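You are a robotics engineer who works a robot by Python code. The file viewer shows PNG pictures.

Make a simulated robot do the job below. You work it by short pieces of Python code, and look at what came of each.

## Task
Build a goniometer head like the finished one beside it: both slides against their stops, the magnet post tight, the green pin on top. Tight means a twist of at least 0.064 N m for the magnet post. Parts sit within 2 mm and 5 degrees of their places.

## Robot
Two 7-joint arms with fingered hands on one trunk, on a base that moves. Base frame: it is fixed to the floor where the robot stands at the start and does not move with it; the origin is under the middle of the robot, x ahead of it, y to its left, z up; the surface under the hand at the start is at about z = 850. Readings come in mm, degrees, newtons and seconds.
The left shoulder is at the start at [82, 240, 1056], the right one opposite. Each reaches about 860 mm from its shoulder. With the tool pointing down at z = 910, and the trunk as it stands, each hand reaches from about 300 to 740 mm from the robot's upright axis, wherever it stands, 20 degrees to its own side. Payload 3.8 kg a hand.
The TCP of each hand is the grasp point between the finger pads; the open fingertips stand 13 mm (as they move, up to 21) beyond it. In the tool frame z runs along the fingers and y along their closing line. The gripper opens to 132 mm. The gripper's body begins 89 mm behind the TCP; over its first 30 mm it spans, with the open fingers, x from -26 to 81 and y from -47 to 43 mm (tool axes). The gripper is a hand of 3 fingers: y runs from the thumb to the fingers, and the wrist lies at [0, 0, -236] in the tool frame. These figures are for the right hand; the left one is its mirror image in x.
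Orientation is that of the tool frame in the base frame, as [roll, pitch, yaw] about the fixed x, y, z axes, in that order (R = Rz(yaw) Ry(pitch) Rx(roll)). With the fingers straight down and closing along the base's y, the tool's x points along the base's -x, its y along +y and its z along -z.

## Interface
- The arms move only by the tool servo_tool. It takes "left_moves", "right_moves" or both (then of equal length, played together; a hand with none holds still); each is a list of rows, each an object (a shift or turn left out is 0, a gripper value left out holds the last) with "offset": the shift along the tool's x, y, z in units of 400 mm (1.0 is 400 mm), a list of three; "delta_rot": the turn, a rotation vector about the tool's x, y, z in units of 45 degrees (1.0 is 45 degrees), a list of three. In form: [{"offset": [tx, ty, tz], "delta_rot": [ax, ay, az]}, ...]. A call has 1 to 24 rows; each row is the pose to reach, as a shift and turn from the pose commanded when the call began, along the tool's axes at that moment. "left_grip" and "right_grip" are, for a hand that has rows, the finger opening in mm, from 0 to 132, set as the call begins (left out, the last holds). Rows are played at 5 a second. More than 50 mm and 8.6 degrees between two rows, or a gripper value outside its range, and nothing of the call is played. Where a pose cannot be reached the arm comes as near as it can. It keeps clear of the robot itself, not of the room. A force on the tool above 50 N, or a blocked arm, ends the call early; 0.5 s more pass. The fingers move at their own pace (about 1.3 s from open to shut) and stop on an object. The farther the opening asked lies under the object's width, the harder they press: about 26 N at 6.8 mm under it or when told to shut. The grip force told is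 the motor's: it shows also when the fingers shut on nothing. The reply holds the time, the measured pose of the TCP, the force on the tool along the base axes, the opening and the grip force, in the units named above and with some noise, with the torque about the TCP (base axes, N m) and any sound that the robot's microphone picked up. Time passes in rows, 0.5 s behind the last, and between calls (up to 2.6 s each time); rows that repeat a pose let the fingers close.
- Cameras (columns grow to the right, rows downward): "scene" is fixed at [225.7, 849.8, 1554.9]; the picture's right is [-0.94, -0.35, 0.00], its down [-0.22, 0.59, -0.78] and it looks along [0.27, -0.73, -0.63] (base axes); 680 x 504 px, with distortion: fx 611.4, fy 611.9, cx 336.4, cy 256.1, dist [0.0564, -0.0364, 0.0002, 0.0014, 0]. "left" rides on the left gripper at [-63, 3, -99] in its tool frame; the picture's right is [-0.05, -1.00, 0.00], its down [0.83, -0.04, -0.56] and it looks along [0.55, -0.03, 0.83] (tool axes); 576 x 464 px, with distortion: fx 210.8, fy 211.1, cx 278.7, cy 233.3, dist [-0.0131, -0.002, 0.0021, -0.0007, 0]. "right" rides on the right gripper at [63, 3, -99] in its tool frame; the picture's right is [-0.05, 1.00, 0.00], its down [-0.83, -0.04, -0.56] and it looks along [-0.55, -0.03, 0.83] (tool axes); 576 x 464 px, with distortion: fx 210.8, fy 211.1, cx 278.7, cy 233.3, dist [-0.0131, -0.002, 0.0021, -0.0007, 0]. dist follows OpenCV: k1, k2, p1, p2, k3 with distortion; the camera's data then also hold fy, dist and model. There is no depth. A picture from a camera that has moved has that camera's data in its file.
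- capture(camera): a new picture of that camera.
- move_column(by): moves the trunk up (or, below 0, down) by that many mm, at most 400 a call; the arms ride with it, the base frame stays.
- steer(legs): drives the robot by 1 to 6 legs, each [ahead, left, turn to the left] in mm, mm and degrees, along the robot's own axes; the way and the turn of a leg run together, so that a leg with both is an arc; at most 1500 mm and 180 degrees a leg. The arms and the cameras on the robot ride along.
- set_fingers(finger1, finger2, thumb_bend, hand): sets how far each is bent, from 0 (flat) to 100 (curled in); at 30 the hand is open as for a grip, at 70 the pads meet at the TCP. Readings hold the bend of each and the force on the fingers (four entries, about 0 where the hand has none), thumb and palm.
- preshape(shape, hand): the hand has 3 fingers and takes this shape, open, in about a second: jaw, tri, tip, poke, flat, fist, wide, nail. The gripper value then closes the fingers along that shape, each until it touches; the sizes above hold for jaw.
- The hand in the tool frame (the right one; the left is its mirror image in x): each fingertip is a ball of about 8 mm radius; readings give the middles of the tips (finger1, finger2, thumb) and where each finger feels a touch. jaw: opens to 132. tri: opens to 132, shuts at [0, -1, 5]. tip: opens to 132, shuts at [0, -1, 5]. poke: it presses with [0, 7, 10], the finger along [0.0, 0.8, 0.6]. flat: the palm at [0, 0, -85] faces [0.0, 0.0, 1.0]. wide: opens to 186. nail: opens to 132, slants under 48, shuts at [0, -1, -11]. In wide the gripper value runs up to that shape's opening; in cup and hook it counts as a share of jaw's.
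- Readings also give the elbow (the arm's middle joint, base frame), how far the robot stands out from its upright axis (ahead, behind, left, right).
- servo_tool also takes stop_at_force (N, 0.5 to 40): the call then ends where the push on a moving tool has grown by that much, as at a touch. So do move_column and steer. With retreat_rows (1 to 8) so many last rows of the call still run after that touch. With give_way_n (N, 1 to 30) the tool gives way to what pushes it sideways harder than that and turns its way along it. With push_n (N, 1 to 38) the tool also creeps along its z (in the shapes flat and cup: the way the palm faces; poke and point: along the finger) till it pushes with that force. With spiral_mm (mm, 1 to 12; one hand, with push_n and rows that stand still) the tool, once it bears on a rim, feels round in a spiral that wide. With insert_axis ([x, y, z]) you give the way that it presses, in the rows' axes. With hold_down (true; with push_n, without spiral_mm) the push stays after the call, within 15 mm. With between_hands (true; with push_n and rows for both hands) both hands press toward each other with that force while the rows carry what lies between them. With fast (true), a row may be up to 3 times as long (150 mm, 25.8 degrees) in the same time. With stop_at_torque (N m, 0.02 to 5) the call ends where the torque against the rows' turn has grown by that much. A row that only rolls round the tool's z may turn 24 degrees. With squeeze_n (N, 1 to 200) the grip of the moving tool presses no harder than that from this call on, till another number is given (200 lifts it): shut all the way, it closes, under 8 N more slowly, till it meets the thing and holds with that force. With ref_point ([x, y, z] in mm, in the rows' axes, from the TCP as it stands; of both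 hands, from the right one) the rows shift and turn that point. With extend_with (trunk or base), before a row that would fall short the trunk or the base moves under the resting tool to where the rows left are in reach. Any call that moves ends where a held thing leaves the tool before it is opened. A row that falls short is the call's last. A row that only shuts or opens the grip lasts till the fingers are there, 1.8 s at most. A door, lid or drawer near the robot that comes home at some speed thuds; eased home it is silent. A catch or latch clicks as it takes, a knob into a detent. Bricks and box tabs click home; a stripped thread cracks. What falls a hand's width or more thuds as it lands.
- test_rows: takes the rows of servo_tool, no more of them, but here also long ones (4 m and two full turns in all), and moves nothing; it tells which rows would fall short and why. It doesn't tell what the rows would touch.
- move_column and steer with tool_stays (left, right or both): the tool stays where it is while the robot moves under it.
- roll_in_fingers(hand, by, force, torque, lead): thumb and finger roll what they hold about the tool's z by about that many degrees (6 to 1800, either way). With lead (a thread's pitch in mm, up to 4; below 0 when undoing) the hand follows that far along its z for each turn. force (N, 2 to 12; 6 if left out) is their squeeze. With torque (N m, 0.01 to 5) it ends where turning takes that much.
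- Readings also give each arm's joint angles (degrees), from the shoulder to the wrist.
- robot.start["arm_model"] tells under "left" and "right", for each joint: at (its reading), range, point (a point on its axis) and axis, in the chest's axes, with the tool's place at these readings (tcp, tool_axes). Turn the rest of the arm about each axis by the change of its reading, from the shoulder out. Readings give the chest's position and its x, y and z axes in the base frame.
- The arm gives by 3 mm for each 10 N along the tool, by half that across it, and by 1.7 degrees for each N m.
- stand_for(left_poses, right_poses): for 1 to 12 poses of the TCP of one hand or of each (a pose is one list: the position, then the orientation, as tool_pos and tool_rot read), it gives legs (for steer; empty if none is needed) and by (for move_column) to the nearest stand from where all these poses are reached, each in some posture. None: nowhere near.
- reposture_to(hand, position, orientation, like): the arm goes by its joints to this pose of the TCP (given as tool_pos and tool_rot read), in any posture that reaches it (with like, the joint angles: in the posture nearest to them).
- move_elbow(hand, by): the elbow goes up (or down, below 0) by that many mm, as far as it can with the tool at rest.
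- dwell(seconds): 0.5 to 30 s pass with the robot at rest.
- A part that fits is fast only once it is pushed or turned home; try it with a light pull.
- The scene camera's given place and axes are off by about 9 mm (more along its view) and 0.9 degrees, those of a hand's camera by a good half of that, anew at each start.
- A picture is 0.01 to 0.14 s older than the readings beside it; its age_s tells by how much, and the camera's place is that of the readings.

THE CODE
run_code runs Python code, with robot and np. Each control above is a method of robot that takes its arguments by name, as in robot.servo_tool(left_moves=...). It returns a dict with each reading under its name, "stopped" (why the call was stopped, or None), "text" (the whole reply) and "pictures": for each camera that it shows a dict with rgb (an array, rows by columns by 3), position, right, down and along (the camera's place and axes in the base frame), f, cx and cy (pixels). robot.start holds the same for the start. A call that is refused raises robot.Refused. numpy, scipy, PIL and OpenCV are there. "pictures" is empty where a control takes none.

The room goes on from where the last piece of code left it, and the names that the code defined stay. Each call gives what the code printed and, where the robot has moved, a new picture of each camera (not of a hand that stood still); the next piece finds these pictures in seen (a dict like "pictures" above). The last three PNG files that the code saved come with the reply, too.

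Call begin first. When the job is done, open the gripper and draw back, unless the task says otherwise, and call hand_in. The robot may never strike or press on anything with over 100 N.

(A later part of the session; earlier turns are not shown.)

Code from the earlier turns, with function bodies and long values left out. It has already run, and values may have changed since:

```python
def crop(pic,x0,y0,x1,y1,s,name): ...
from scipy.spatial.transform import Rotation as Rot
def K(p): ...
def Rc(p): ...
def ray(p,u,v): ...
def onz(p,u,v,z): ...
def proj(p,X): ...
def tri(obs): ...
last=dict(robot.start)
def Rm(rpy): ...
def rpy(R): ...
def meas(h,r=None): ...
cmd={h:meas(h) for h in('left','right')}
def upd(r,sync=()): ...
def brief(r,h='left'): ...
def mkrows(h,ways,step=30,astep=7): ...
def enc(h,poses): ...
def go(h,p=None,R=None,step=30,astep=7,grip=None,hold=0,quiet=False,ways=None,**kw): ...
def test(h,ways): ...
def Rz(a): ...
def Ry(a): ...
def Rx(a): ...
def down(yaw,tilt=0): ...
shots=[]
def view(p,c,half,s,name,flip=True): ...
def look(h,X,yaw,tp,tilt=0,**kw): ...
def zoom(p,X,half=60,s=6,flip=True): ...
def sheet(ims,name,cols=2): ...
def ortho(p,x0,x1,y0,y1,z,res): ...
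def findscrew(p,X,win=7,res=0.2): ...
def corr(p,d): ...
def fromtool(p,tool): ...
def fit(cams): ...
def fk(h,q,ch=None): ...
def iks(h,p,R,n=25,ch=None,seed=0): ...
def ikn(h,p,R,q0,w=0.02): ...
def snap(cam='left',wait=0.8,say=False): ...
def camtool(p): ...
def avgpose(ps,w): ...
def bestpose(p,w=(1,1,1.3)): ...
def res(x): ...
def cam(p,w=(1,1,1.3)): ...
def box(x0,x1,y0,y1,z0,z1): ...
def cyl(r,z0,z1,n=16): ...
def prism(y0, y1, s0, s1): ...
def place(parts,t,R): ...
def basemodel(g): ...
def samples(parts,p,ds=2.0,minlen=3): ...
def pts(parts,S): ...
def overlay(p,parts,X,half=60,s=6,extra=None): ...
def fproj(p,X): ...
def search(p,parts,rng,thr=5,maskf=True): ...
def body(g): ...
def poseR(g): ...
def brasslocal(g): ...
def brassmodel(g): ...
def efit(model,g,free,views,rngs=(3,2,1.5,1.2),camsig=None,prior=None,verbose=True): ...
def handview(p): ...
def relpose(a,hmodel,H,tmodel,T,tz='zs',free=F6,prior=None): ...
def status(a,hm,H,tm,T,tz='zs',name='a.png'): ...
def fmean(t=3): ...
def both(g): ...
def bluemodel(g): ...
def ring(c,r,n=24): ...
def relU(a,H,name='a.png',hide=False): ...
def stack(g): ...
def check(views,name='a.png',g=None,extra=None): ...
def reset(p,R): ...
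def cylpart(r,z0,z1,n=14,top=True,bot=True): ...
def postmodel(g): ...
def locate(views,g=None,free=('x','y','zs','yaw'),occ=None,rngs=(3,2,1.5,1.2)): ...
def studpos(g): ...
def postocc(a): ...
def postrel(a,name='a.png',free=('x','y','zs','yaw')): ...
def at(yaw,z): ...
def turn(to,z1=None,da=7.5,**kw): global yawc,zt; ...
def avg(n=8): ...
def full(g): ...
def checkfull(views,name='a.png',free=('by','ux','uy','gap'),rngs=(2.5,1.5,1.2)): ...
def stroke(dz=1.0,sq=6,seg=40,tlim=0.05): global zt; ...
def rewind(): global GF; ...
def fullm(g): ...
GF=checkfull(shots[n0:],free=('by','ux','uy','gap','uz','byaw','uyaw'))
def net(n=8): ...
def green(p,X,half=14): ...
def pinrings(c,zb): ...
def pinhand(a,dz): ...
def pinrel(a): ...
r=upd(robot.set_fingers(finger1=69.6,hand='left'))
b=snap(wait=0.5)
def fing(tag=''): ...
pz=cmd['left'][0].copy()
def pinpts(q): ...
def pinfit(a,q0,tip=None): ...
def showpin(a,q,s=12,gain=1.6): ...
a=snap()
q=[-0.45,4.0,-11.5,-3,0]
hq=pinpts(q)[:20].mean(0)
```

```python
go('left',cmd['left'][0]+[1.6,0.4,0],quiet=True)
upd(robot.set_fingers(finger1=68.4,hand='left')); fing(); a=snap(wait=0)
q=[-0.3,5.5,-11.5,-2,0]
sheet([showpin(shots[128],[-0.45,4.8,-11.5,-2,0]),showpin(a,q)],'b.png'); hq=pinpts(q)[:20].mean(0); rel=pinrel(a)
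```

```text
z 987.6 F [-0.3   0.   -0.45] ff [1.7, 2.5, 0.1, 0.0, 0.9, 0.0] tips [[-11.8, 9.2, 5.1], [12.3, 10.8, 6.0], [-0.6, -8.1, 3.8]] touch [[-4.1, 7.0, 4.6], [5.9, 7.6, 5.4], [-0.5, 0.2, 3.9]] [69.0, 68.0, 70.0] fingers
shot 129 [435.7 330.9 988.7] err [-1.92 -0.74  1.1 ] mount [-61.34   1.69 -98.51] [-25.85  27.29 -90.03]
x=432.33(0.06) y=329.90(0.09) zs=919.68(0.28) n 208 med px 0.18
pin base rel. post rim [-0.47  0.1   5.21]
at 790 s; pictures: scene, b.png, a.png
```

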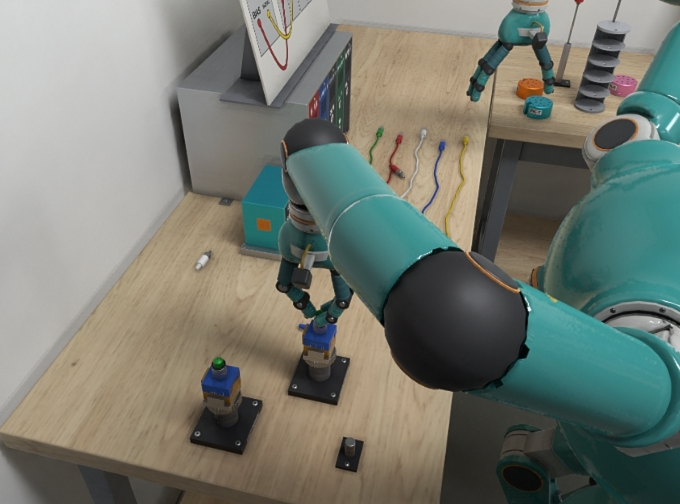

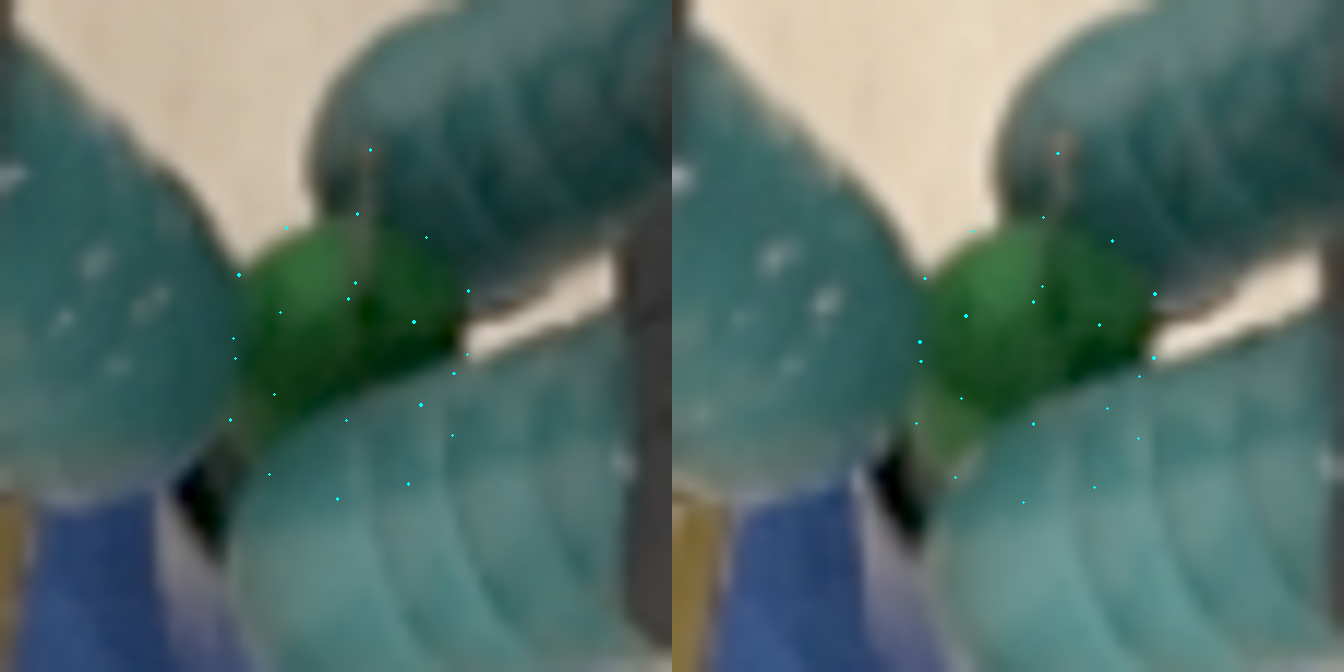

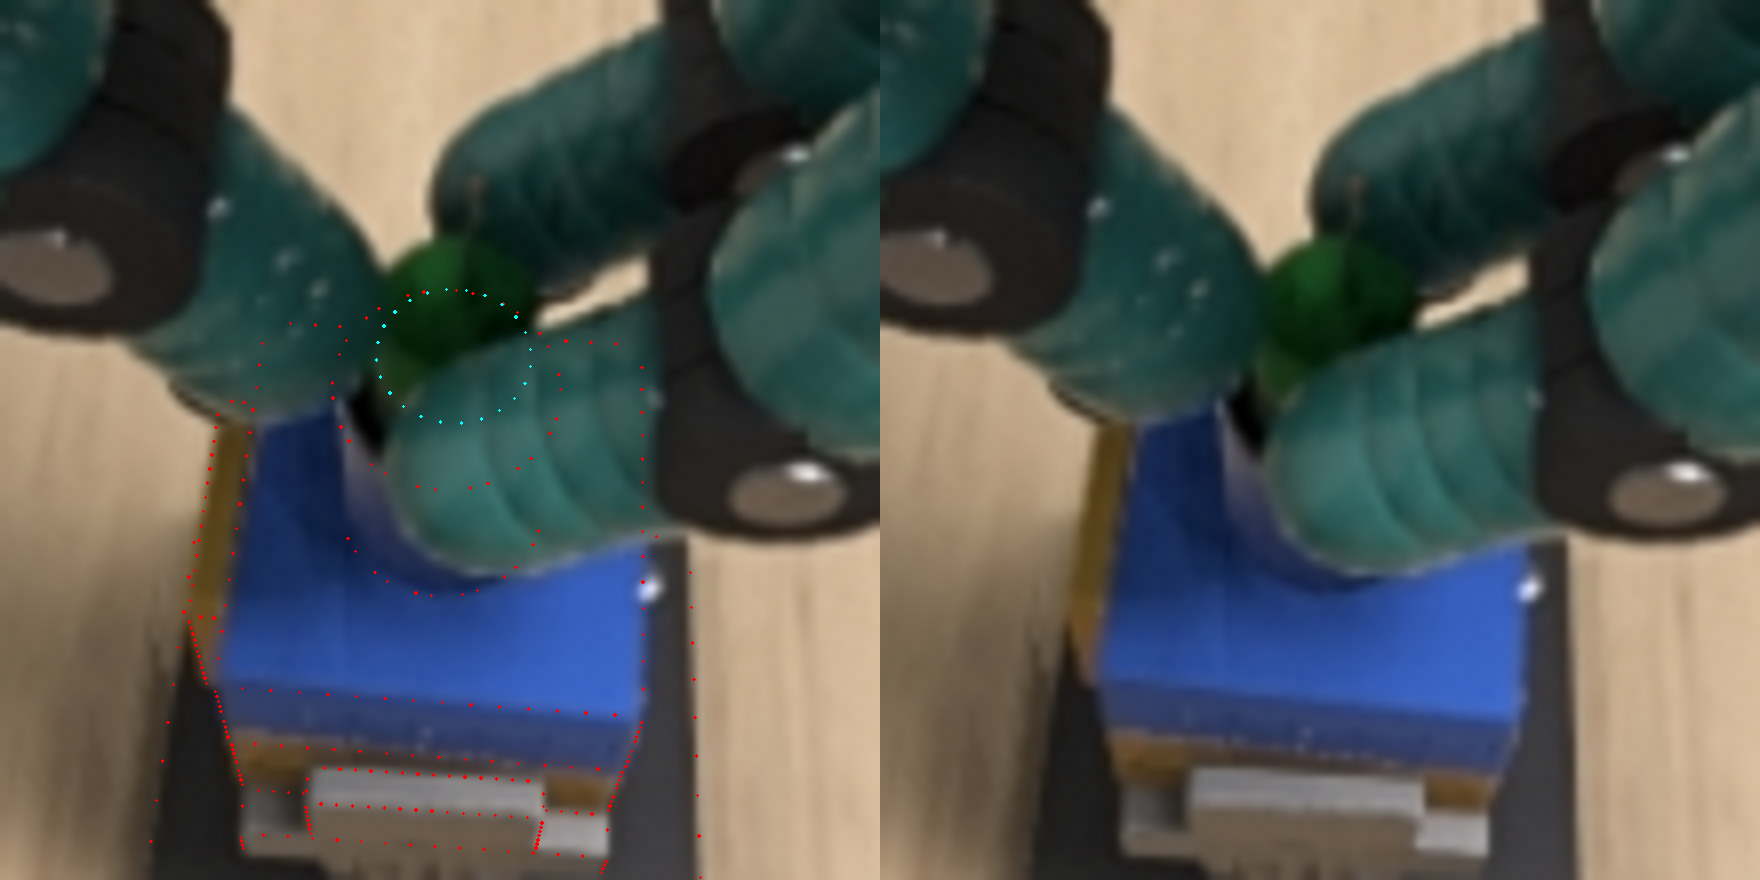

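```python
go('left',cmd['left'][0]+[0.9,0,0],quiet=True)
upd(robot.set_fingers(finger1=67.2,hand='left')); fing(); b=a; a=snap(wait=0)
q=[-0.3,6.2,-11.5,-2,-2]
sheet([showpin(b,[-0.3,5.5,-11.5,-3,-2]),showpin(a,q)],'b.png'); hq=pinpts(q)[:20].mean(0); rel=pinrel(a)
```

```text
z 987.6 F [ 0.    0.55 -0.55] ff [1.8, 2.3, 0.0, 0.1, 0.7, 0.0] tips [[-12.0, 10.2, 5.2], [11.6, 9.9, 6.0], [-0.6, -8.1, 3.8]] touch [[-6.1, 8.3, 5.4], [6.9, 7.7, 4.5], [-0.8, 0.2, 4.4]] [68.0, 68.0, 70.0] fingers
shot 130 [438.8 332.8 989.1] err [0.28 1.16 1.5 ] mount [-61.11   4.74 -98.91] [-25.85  27.24 -89.99]
x=432.71(0.06) y=330.42(0.10) zs=919.68(0.30) n 211 med px 0.26
pin base rel. post rim [-0.28  0.69  5.57]
at 792 s; pictures: scene, b.png, a.png
```

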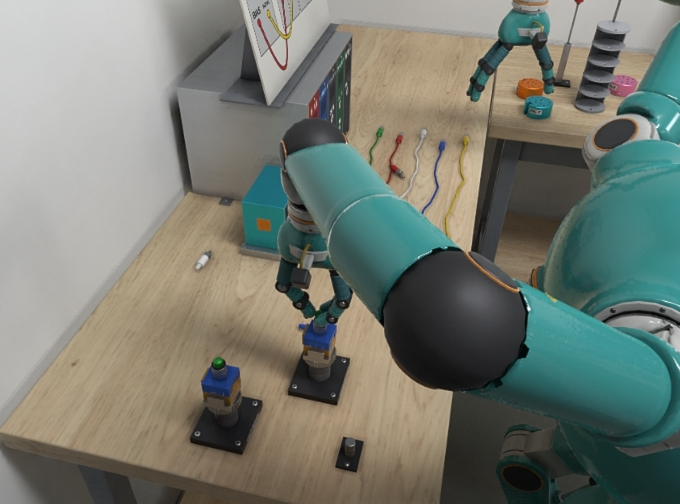

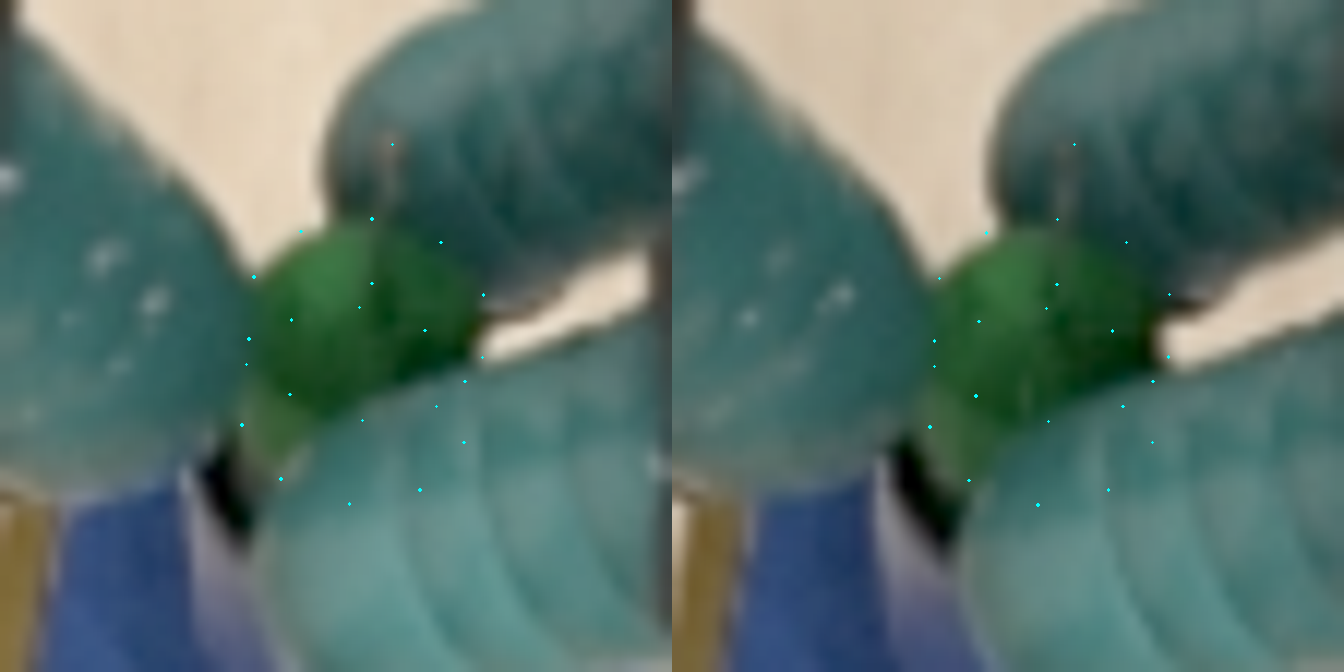

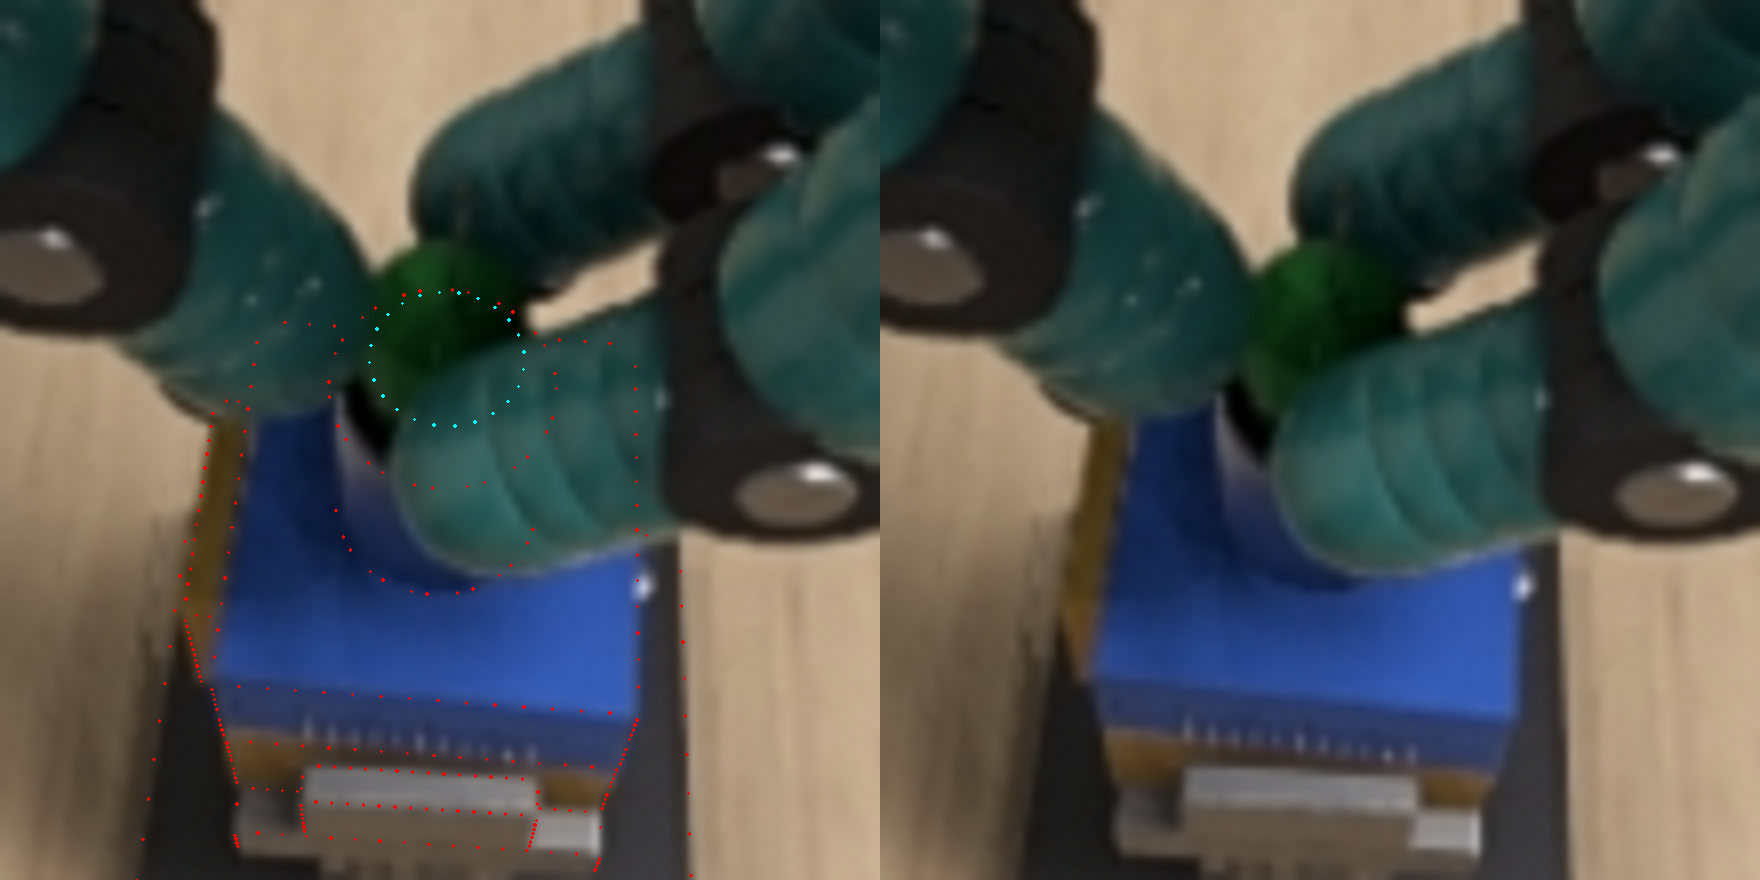

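```python
go('left',cmd['left'][0]+[0.1,-0.5,0],quiet=True)
upd(robot.set_fingers(finger1=65.7,hand='left')); fing(); b=a; a=snap(wait=0)
q=[0.0,6.2,-11.5,-2,-2]
sheet([showpin(b,[-0.1,5.8,-11.5,-3,-2]),showpin(a,q)],'b.png'); hq=pinpts(q)[:20].mean(0); rel=pinrel(a)
```

```text
z 987.6 F [-0.1  -0.15 -0.1 ] ff [0.9, 1.3, 0.1, 0.0, 0.6, 0.0] tips [[-11.4, 13.0, 5.4], [11.6, 9.9, 6.0], [-0.6, -8.1, 3.8]] touch [[-5.5, 9.3, 5.4], [4.5, 7.6, 4.9], [0.3, -0.7, 4.7]] [67.0, 68.0, 70.0] fingers
shot 131 [438.4 332.  988.4] err [-0.22  0.86  0.8 ] mount [-60.86   2.76 -99.21] [-25.99  27.22 -89.95]
x=432.66(0.06) y=330.68(0.09) zs=919.62(0.28) n 207 med px 0.19
pin base rel. post rim [ 0.08 -0.    5.33]
at 795 s; pictures: scene, b.png, a.png
```

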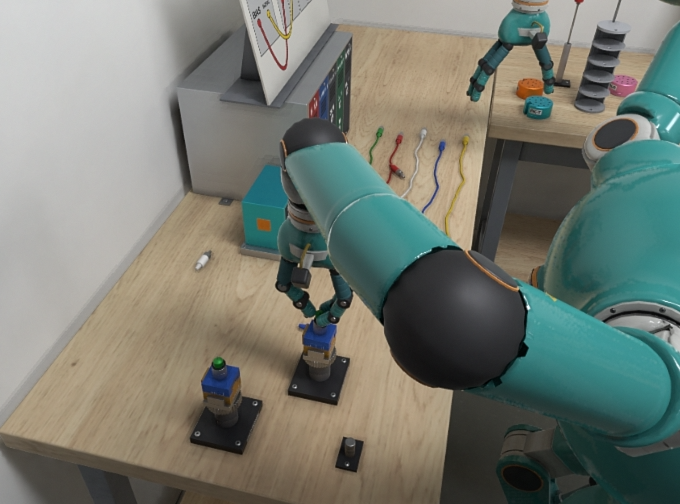

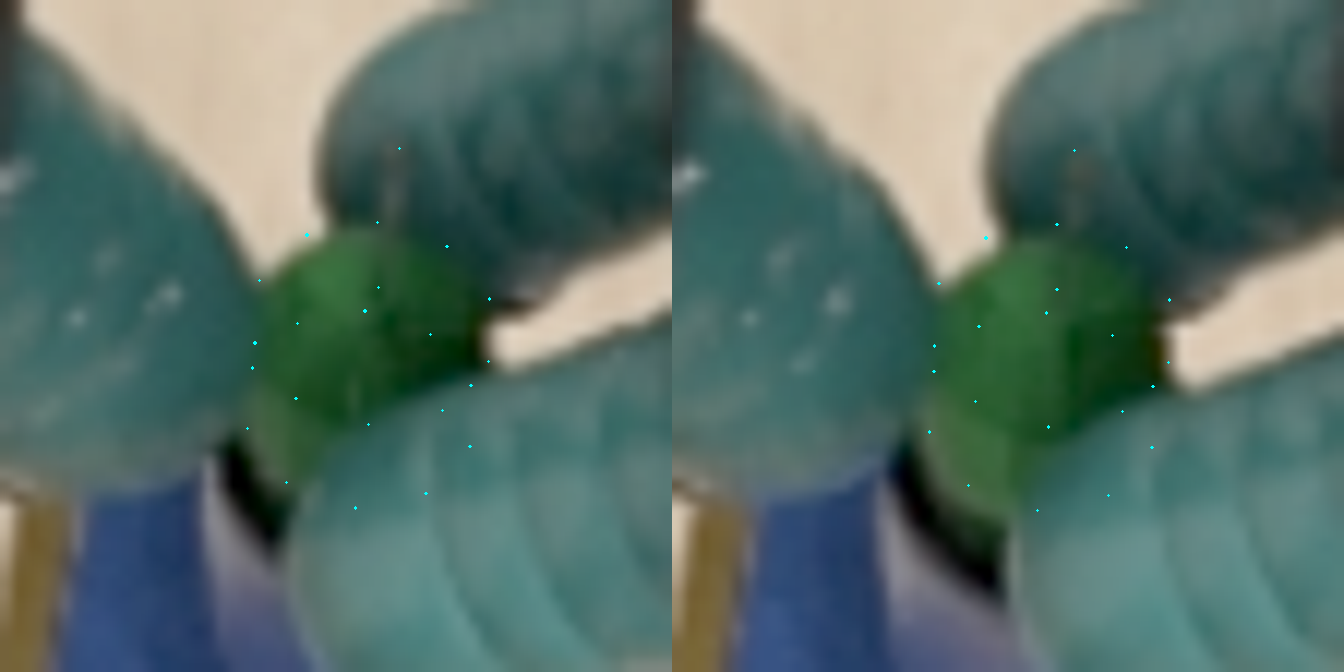

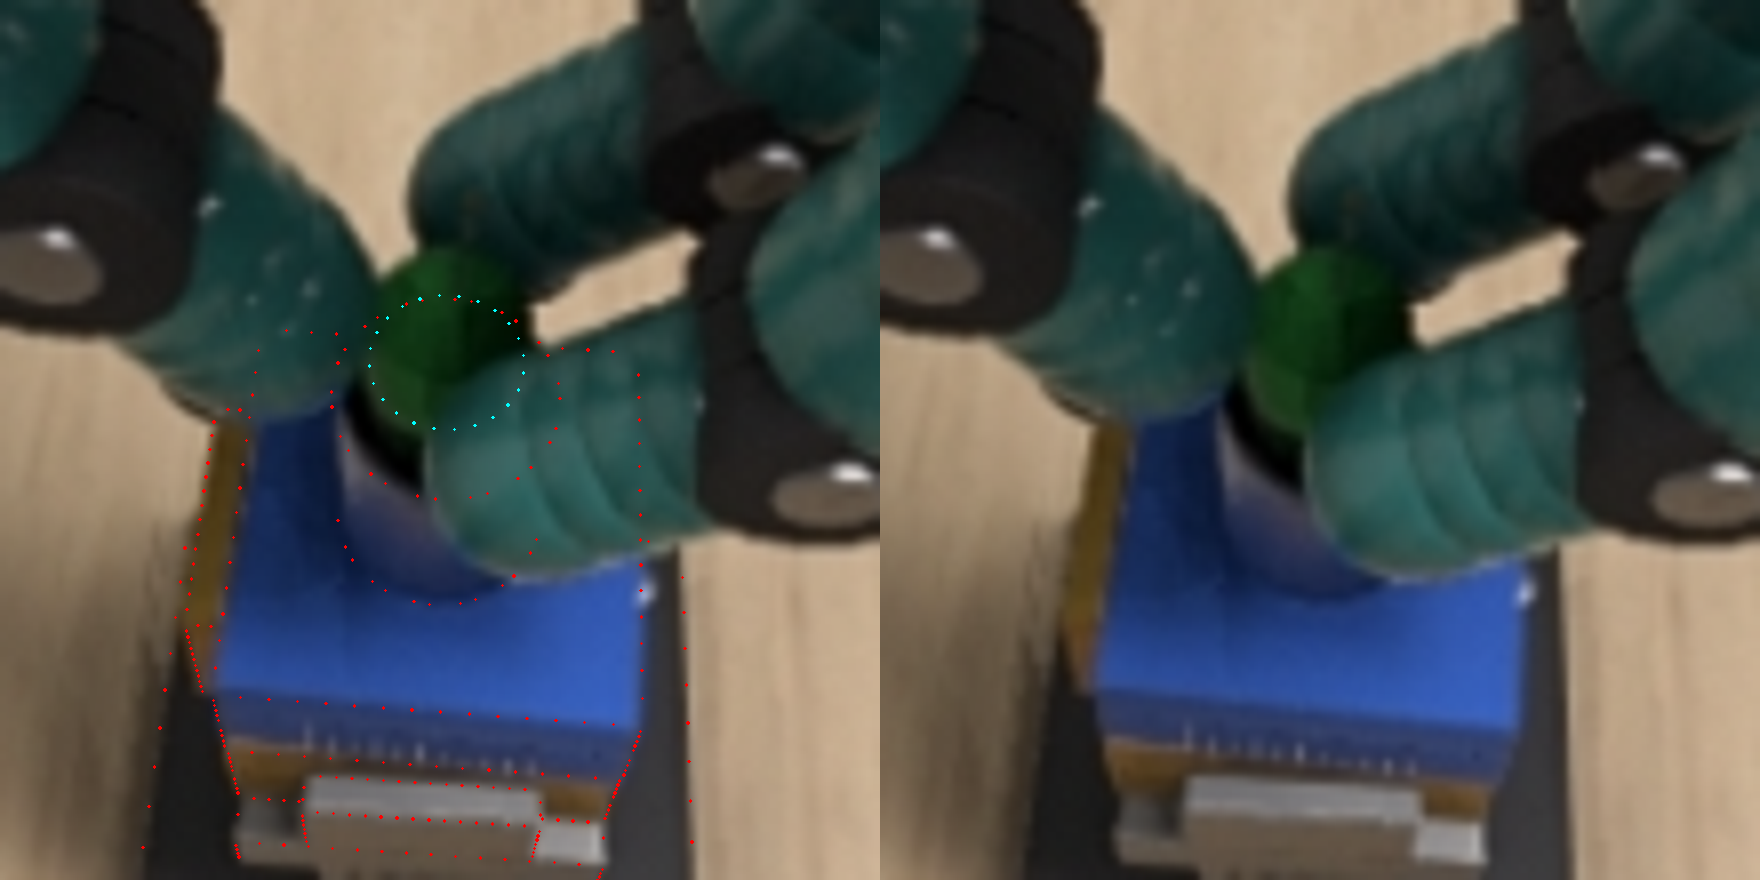

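```python
pz=cmd['left'][0]+[0,-0.3,0]
for dz in(0.8,1.6,2.4,3.2,4.0,4.8,5.6):
    go('left',pz-[0,0,dz],step=1,quiet=True); fing(str(dz))
    ff=last['left_finger forces']
    if ff[0]>1.7 or ff[1]>2.1 or ff[4]>1.5 or ff[0]<0.25: break
b=a; a=snap(wait=0)
q=[0.4,6.3,-11.5,-3,-2]
sheet([showpin(b,q),showpin(a,q)],'b.png'); hq=pinpts(q)[:20].mean(0); rel=pinrel(a)
```

```text
0.8 z 986.8 F [-0.25  0.25  0.15] ff [1.0, 1.3, 0.0, 0.1, 0.5, 0.0] tips [[-11.4, 13.0, 5.4], [11.6, 9.9, 6.0], [-0.6, -8.1, 3.8]] touch [[-6.4, 9.0, 6.3], [5.2, 7.9, 5.2], [-0.5, 0.2, 3.9]] [67.0, 68.0, 70.0] fingers
1.6 z 986.0 F [-0.35  0.05  1.  ] ff [0.9, 2.5, 0.1, 0.1, 0.6, 0.0] tips [[-11.4, 13.0, 5.4], [11.6, 9.9, 6.0], [-0.6, -8.1, 3.8]] touch [[-6.0, 9.7, 5.3], [6.4, 7.5, 10.2], [-0.2, -0.5, 4.7]] [67.0, 69.0, 70.0] fingers
shot 132 [438.8 330.4 987.7] err [ 0.18 -0.44  1.7 ] mount [-62.69   2.83 -99.82] [-25.87  27.33 -90.02]
x=433.00(0.07) y=330.18(0.10) zs=919.65(0.29) n 207 med px 0.21
pin base rel. post rim [-0.05  0.36  4.42]
at 798 s; pictures: scene, b.png, a.png
```

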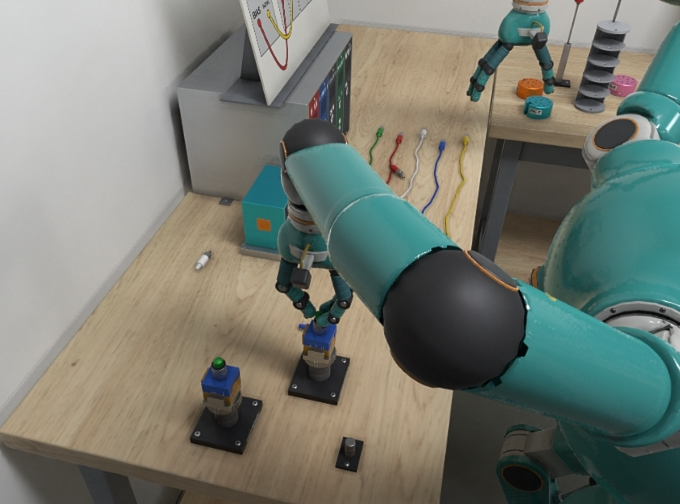

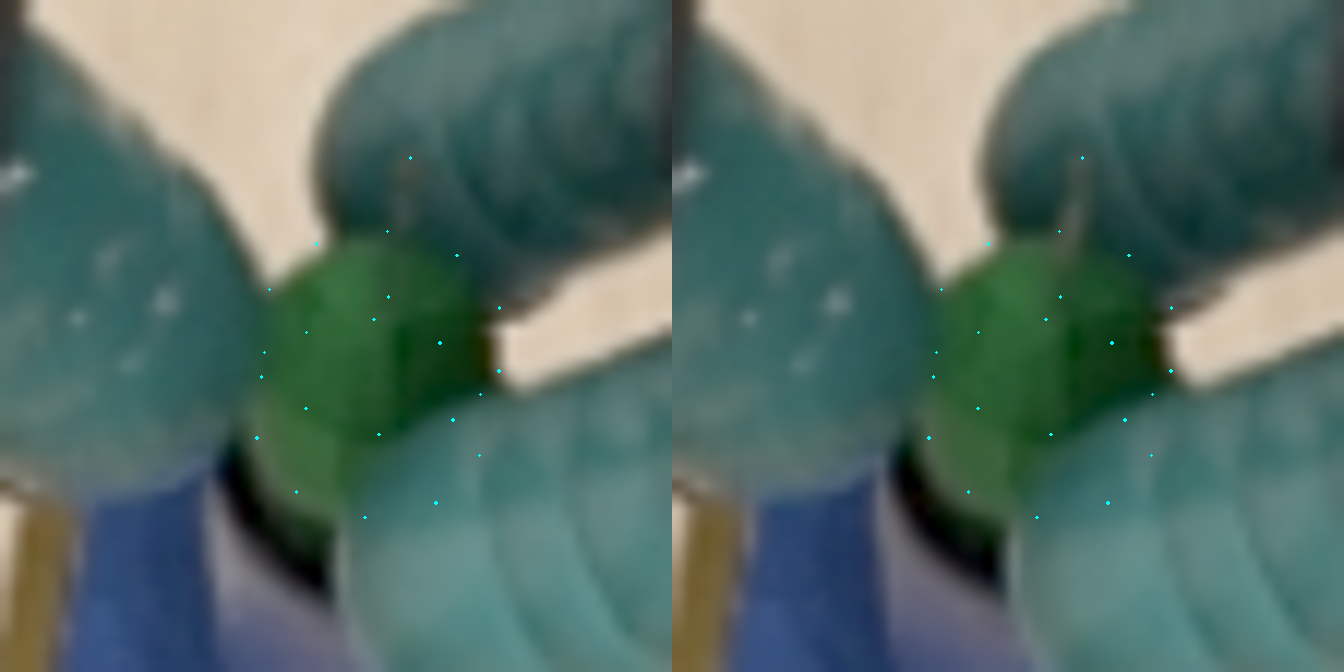

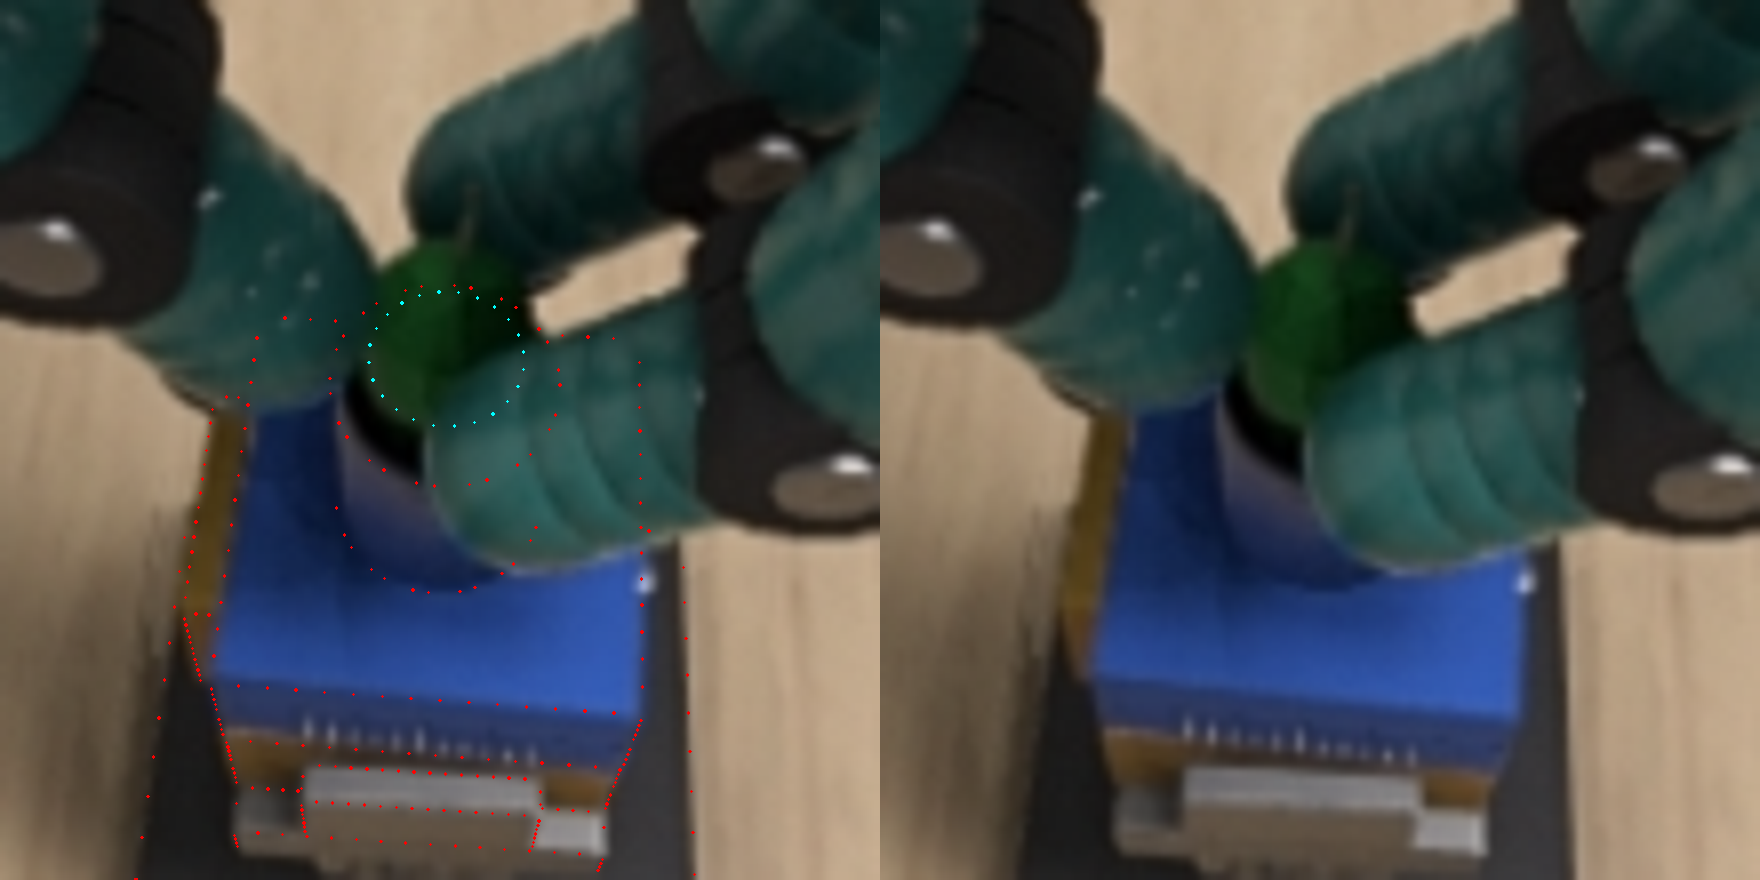

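```python
pz=cmd['left'][0].copy()
go('left',ways=[(pz+[0,0,0.8],None),(pz+[0.3,-0.8,0.8],None),(pz+[0.3,-0.8,0.1],None)],step=1,quiet=True); fing()
b=a; ims=[]
for f1 in(65.0,64.3):
    r=upd(robot.set_fingers(finger1=f1,hand='left')); print([l for l in r['text'].split('\n') if not l.startswith(('left_','right_','time','trunk','robot x','stands','chest'))]); fing(str(f1)); a=snap(wait=0); ims.append(showpin(a,q))
    if max(last['left_finger forces'][0],last['left_finger forces'][4])<0.25: break
sheet(ims,'b.png'); rel=pinrel(a)
```

```text
z 986.1 F [0.05 0.8  0.15] ff [0.9, 1.5, 0.0, 0.0, 0.6, 0.0] tips [[-11.4, 13.0, 5.4], [11.6, 9.9, 6.0], [-0.6, -8.1, 3.8]] touch [[-6.0, 8.6, 5.7], [6.9, 8.0, 6.4], [-0.4, -0.3, 4.2]] [67.0, 69.0, 70.0] fingers
[]
65.0 z 986.1 F [-0.7  -0.2   0.75] ff [0.5, 0.8, 0.1, 0.0, 0.3, 0.0] tips [[-12.1, 15.6, 6.1], [11.6, 9.9, 6.0], [-0.6, -8.1, 3.8]] touch [[-6.4, 9.7, 6.5], [4.8, 7.9, 7.2], None] [66.0, 69.0, 71.0] fingers
shot 133 [438.5 330.5 987.5] err [-0.42  0.46  1.4 ] mount [-61.31   3.91 -98.61] [-25.7   27.29 -90.06]
[]
64.3 z 986.1 F [ 0.05 -0.25 -0.35] ff [0.0, 0.0, 0.1, 0.0, 0.0, 0.0] tips [[-12.0, 17.9, 5.9], [11.6, 9.9, 6.0], [-0.2, -7.2, 2.7]] touch None [64.0, 69.0, 71.0] fingers
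shot 134 [438.5 330.6 987.5] err [-0.42  0.56  1.4 ] mount [-61.21   3.92 -98.51] [-25.7   27.3  -90.06]
x=432.37(0.06) y=330.64(0.09) zs=919.46(0.28) n 216 med px 0.2
pin base rel. post rim [ 0.28 -0.69  4.09]
at 803 s; pictures: scene, left, b.png, a.png
```

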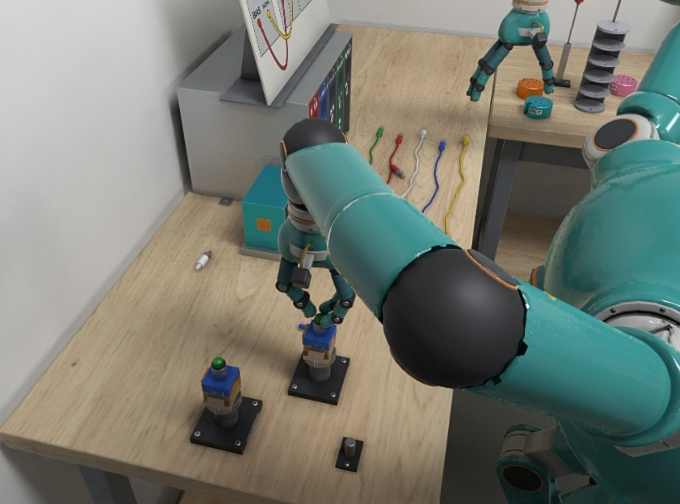

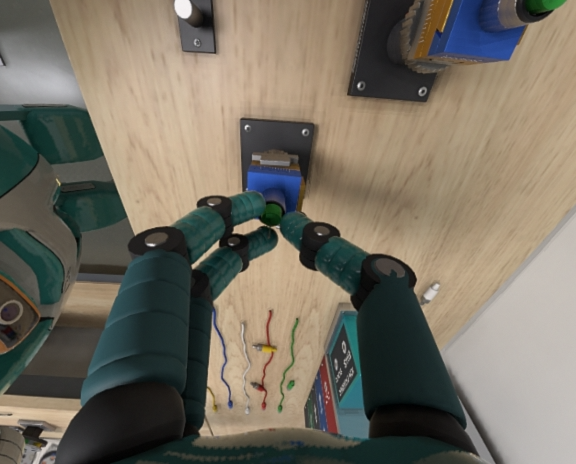

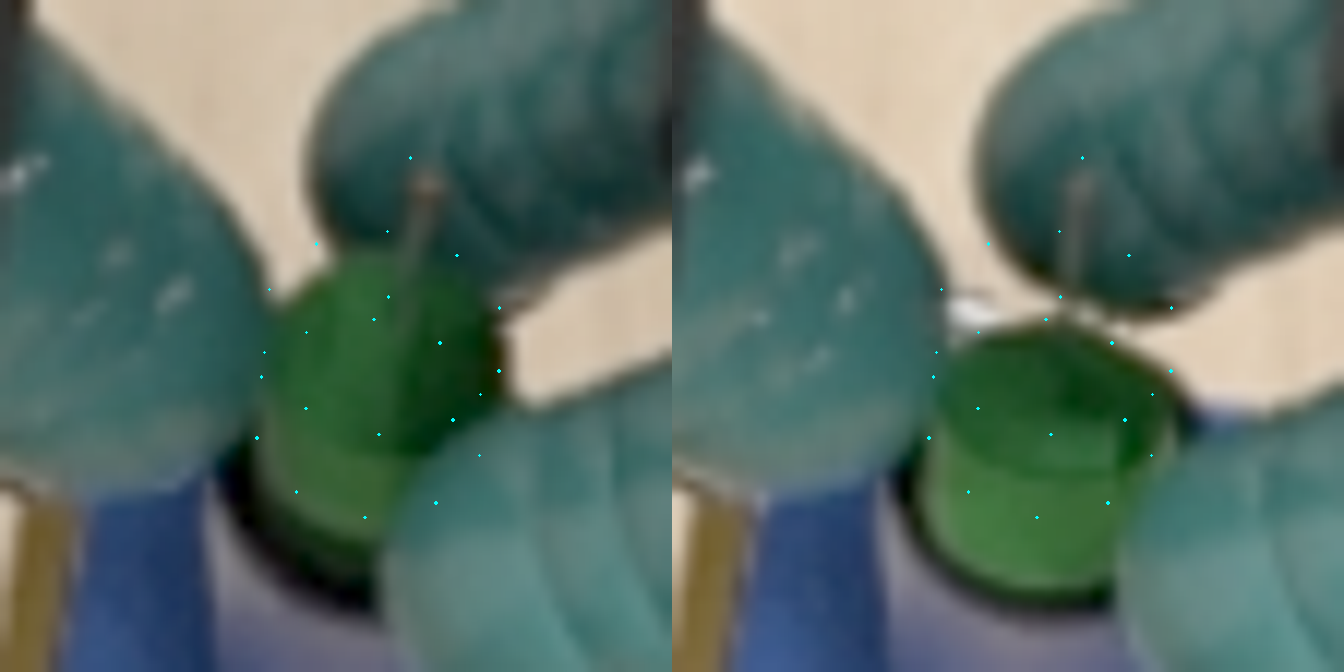

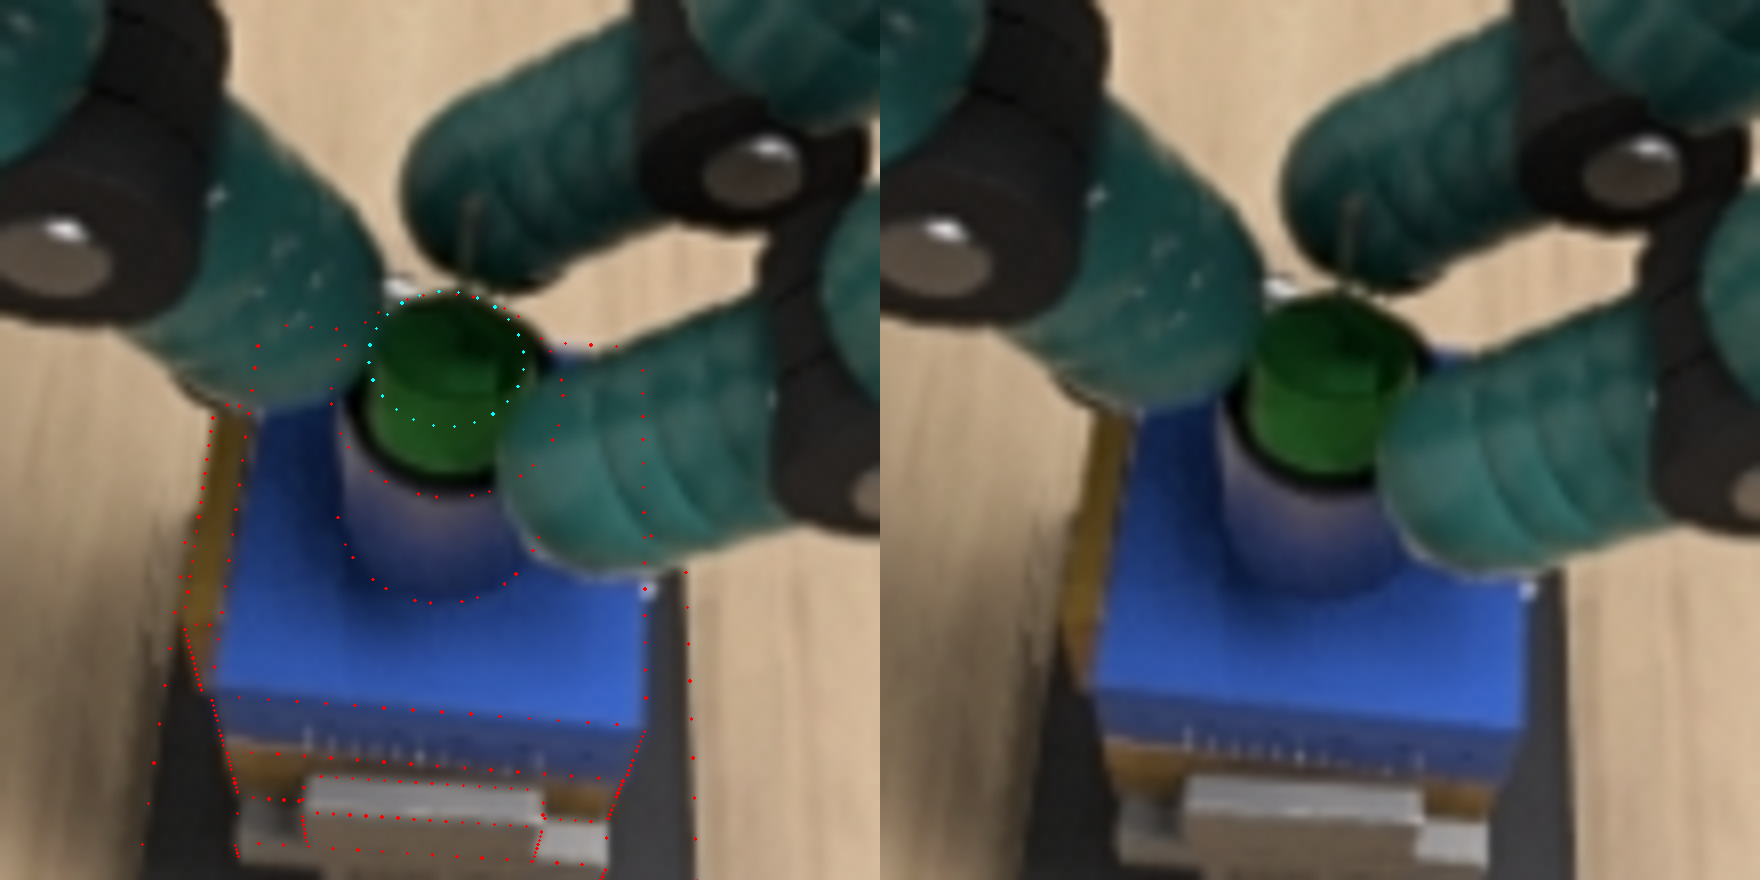

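```python
go('left',cmd['left'][0]+[0,0,2],step=1,quiet=True); fing()
upd(robot.set_fingers(finger1=52,finger2=52,thumb_bend=52,hand='left')); fing()
n0=len(shots); snap(wait=0)
go('left',cmd['left'][0]+[0,0,10],step=5,quiet=True,grip=90,hold=3)
Pt=np.array([432.7,330.0,970.3])
look('left',Pt,7,[-15,0,15],quiet=True); snap()
look('left',Pt,-83,[-15,0,15],quiet=True); snap()
brief(last)
sheet([overlay(cam(p),None,Pt+[0,0,5],30,10) for p in shots[n0:]],'a.png',3)
```

```text
z 988.1 F [ 0.35  0.35 -0.2 ] ff [0.1, 0.0, 0.0, 0.1, 0.0, 0.1] tips [[-12.0, 17.9, 5.9], [11.6, 9.9, 6.0], [-0.2, -7.2, 2.7]] touch None [64.0, 69.0, 71.0] fingers
 z 988.1 F [-0.25 -0.05  0.1 ] ff [0.0, 0.0, 0.0, 0.0, 0.0, 0.0] tips [[-12.2, 23.3, 5.5], [12.2, 15.1, 5.9], [0.2, -12.6, 3.9]] touch None [61.0, 66.0, 67.0] fingers
shot 135 [439.6 329.7 989.2] err [ 0.68 -0.34  1.1 ] mount [ -62.16    5.11 -100.32] [-25.91  27.24 -90.05]
shot 136 [417.6 328.3 987.3] err [-0.21  0.13  2.  ] mount [-63.26   3.32 -97.7 ] [-25.88  27.2  -90.19]
shot 137 [432.  344.6 987.2] err [ 1.13 -0.29  1.9 ] mount [-63.77   2.5  -98.29] [-25.98  27.26 -89.98]
t 816.0 stop None pos [432.0, 344.6, 987.2] rot [-179.9, 0.1, 97.0] F [-0.6, -0.2, 0.7] T [0.0, -0.02, 0.02] open 88.2 gf 0.1 q [-32.2, 138.3, 80.2, 108.1, -61.2, 88.2, -114.7]
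at 816 s; pictures: scene, left, a.png
```

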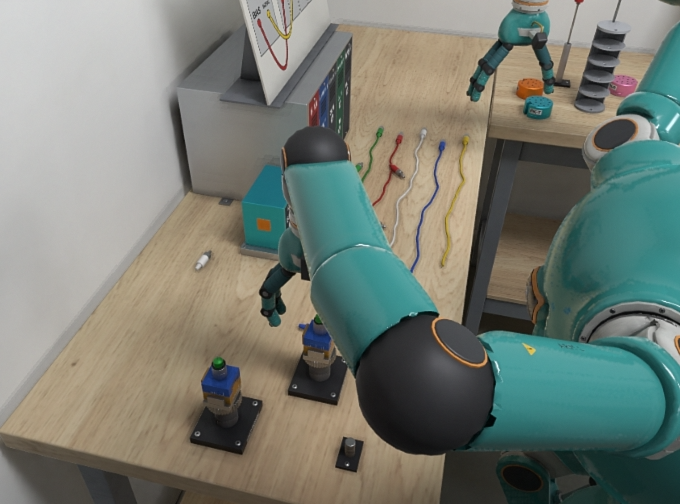

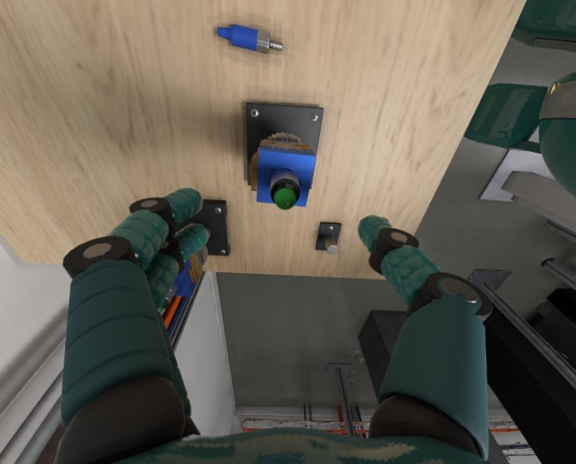

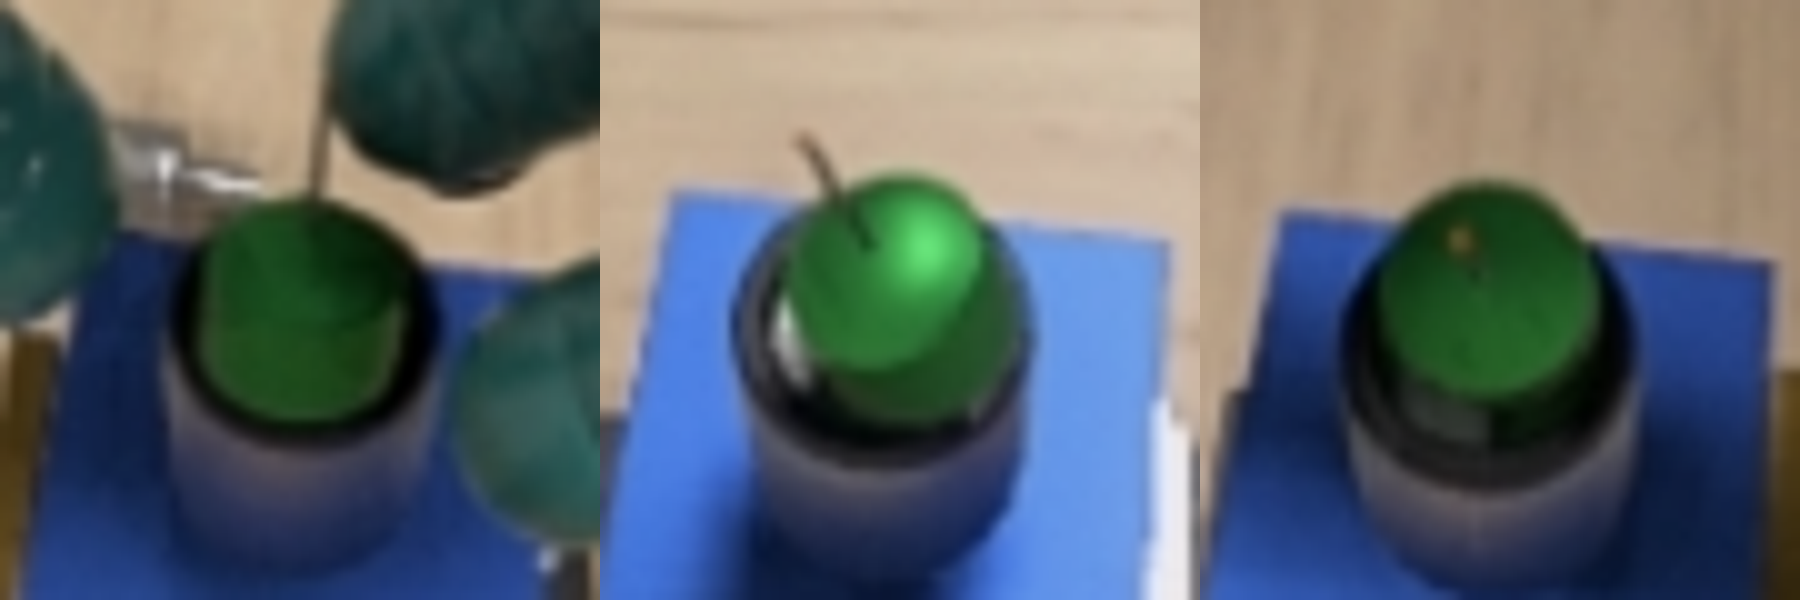

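```python
def unflip(p,X,half,s,x,y):
    c=proj(p,X)[0]; x0,y0=int(round(c[0]-half)),int(round(c[1]-half)); W=2*half*s
    return x0+(W-x)/s-.5, y0+(W-y)/s-.5
vs=[cam(shots[i]) for i in(135,136,137)]
GF.update(x=432.7,y=330.0,zs=919.0)
g,dd=efit(lambda g:full(g)+[(cyl(7,0,11)+Pt,[])],GF,['by','ux','uy'],vs,rngs=(2.5,1.5,1.2),camsig=(0.6,0.1)); vs=[corr(v,d) for v,d in zip(vs,dd)]
C=Pt+[0,0,5]; raw=[cam(shots[i]) for i in(135,136,137)]
tip,e1=tri([(vs[k],)+unflip(raw[k],C,30,10,*xy) for k,xy in((1,(203,137)),(2,(260,238)))])
bs,e2=tri([(vs[k],)+unflip(raw[k],C,30,10,*xy) for k,xy in((1,(270,243)),(2,(277,280)))])
ax=(tip-bs)/np.linalg.norm(tip-bs); rim=np.array([g['x'],g['y'],g['zs']])+Rz(g['yaw'])@np.array([g['ux'],g['uy'],g['uz']+14.7+g['gap']+20.63])
print(tip,e1,bs,e2,np.linalg.norm(tip-bs),ax,'tilt',np.degrees(np.arccos(ax[2])),'base rel rim',bs-10.6*ax-rim,rim)
def pinworld(b,ax):
    R=Rot.align_vectors([ax],[[0,0,1]])[0].as_matrix(); return np.vstack([ring([0,0,0],5.9,16),ring([0,0,7.8],5.9,16),[[0,0,10.6],[0,0,21.3]]])@R.T+b
sheet([overlay(v,None,C,30,10,extra=pinworld(bs-10.6*ax,ax)) for v in vs],'a.png',3)
```

```text
by=-0.53(0.10) ux=-0.35(0.08) uy=-0.32(0.09) n 729 med px 0.25
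[431.95 325.91 991.57] [0.1, 0.1] [431.83 329.04 980.25] [0.0, 0.0] 11.75213361203862 [ 0.01 -0.27  0.96] tilt 15.479014131251251 base rel rim [-0.66  2.23 -0.61] [432.39 329.64 970.64]
at 816 s; pictures: a.png
```

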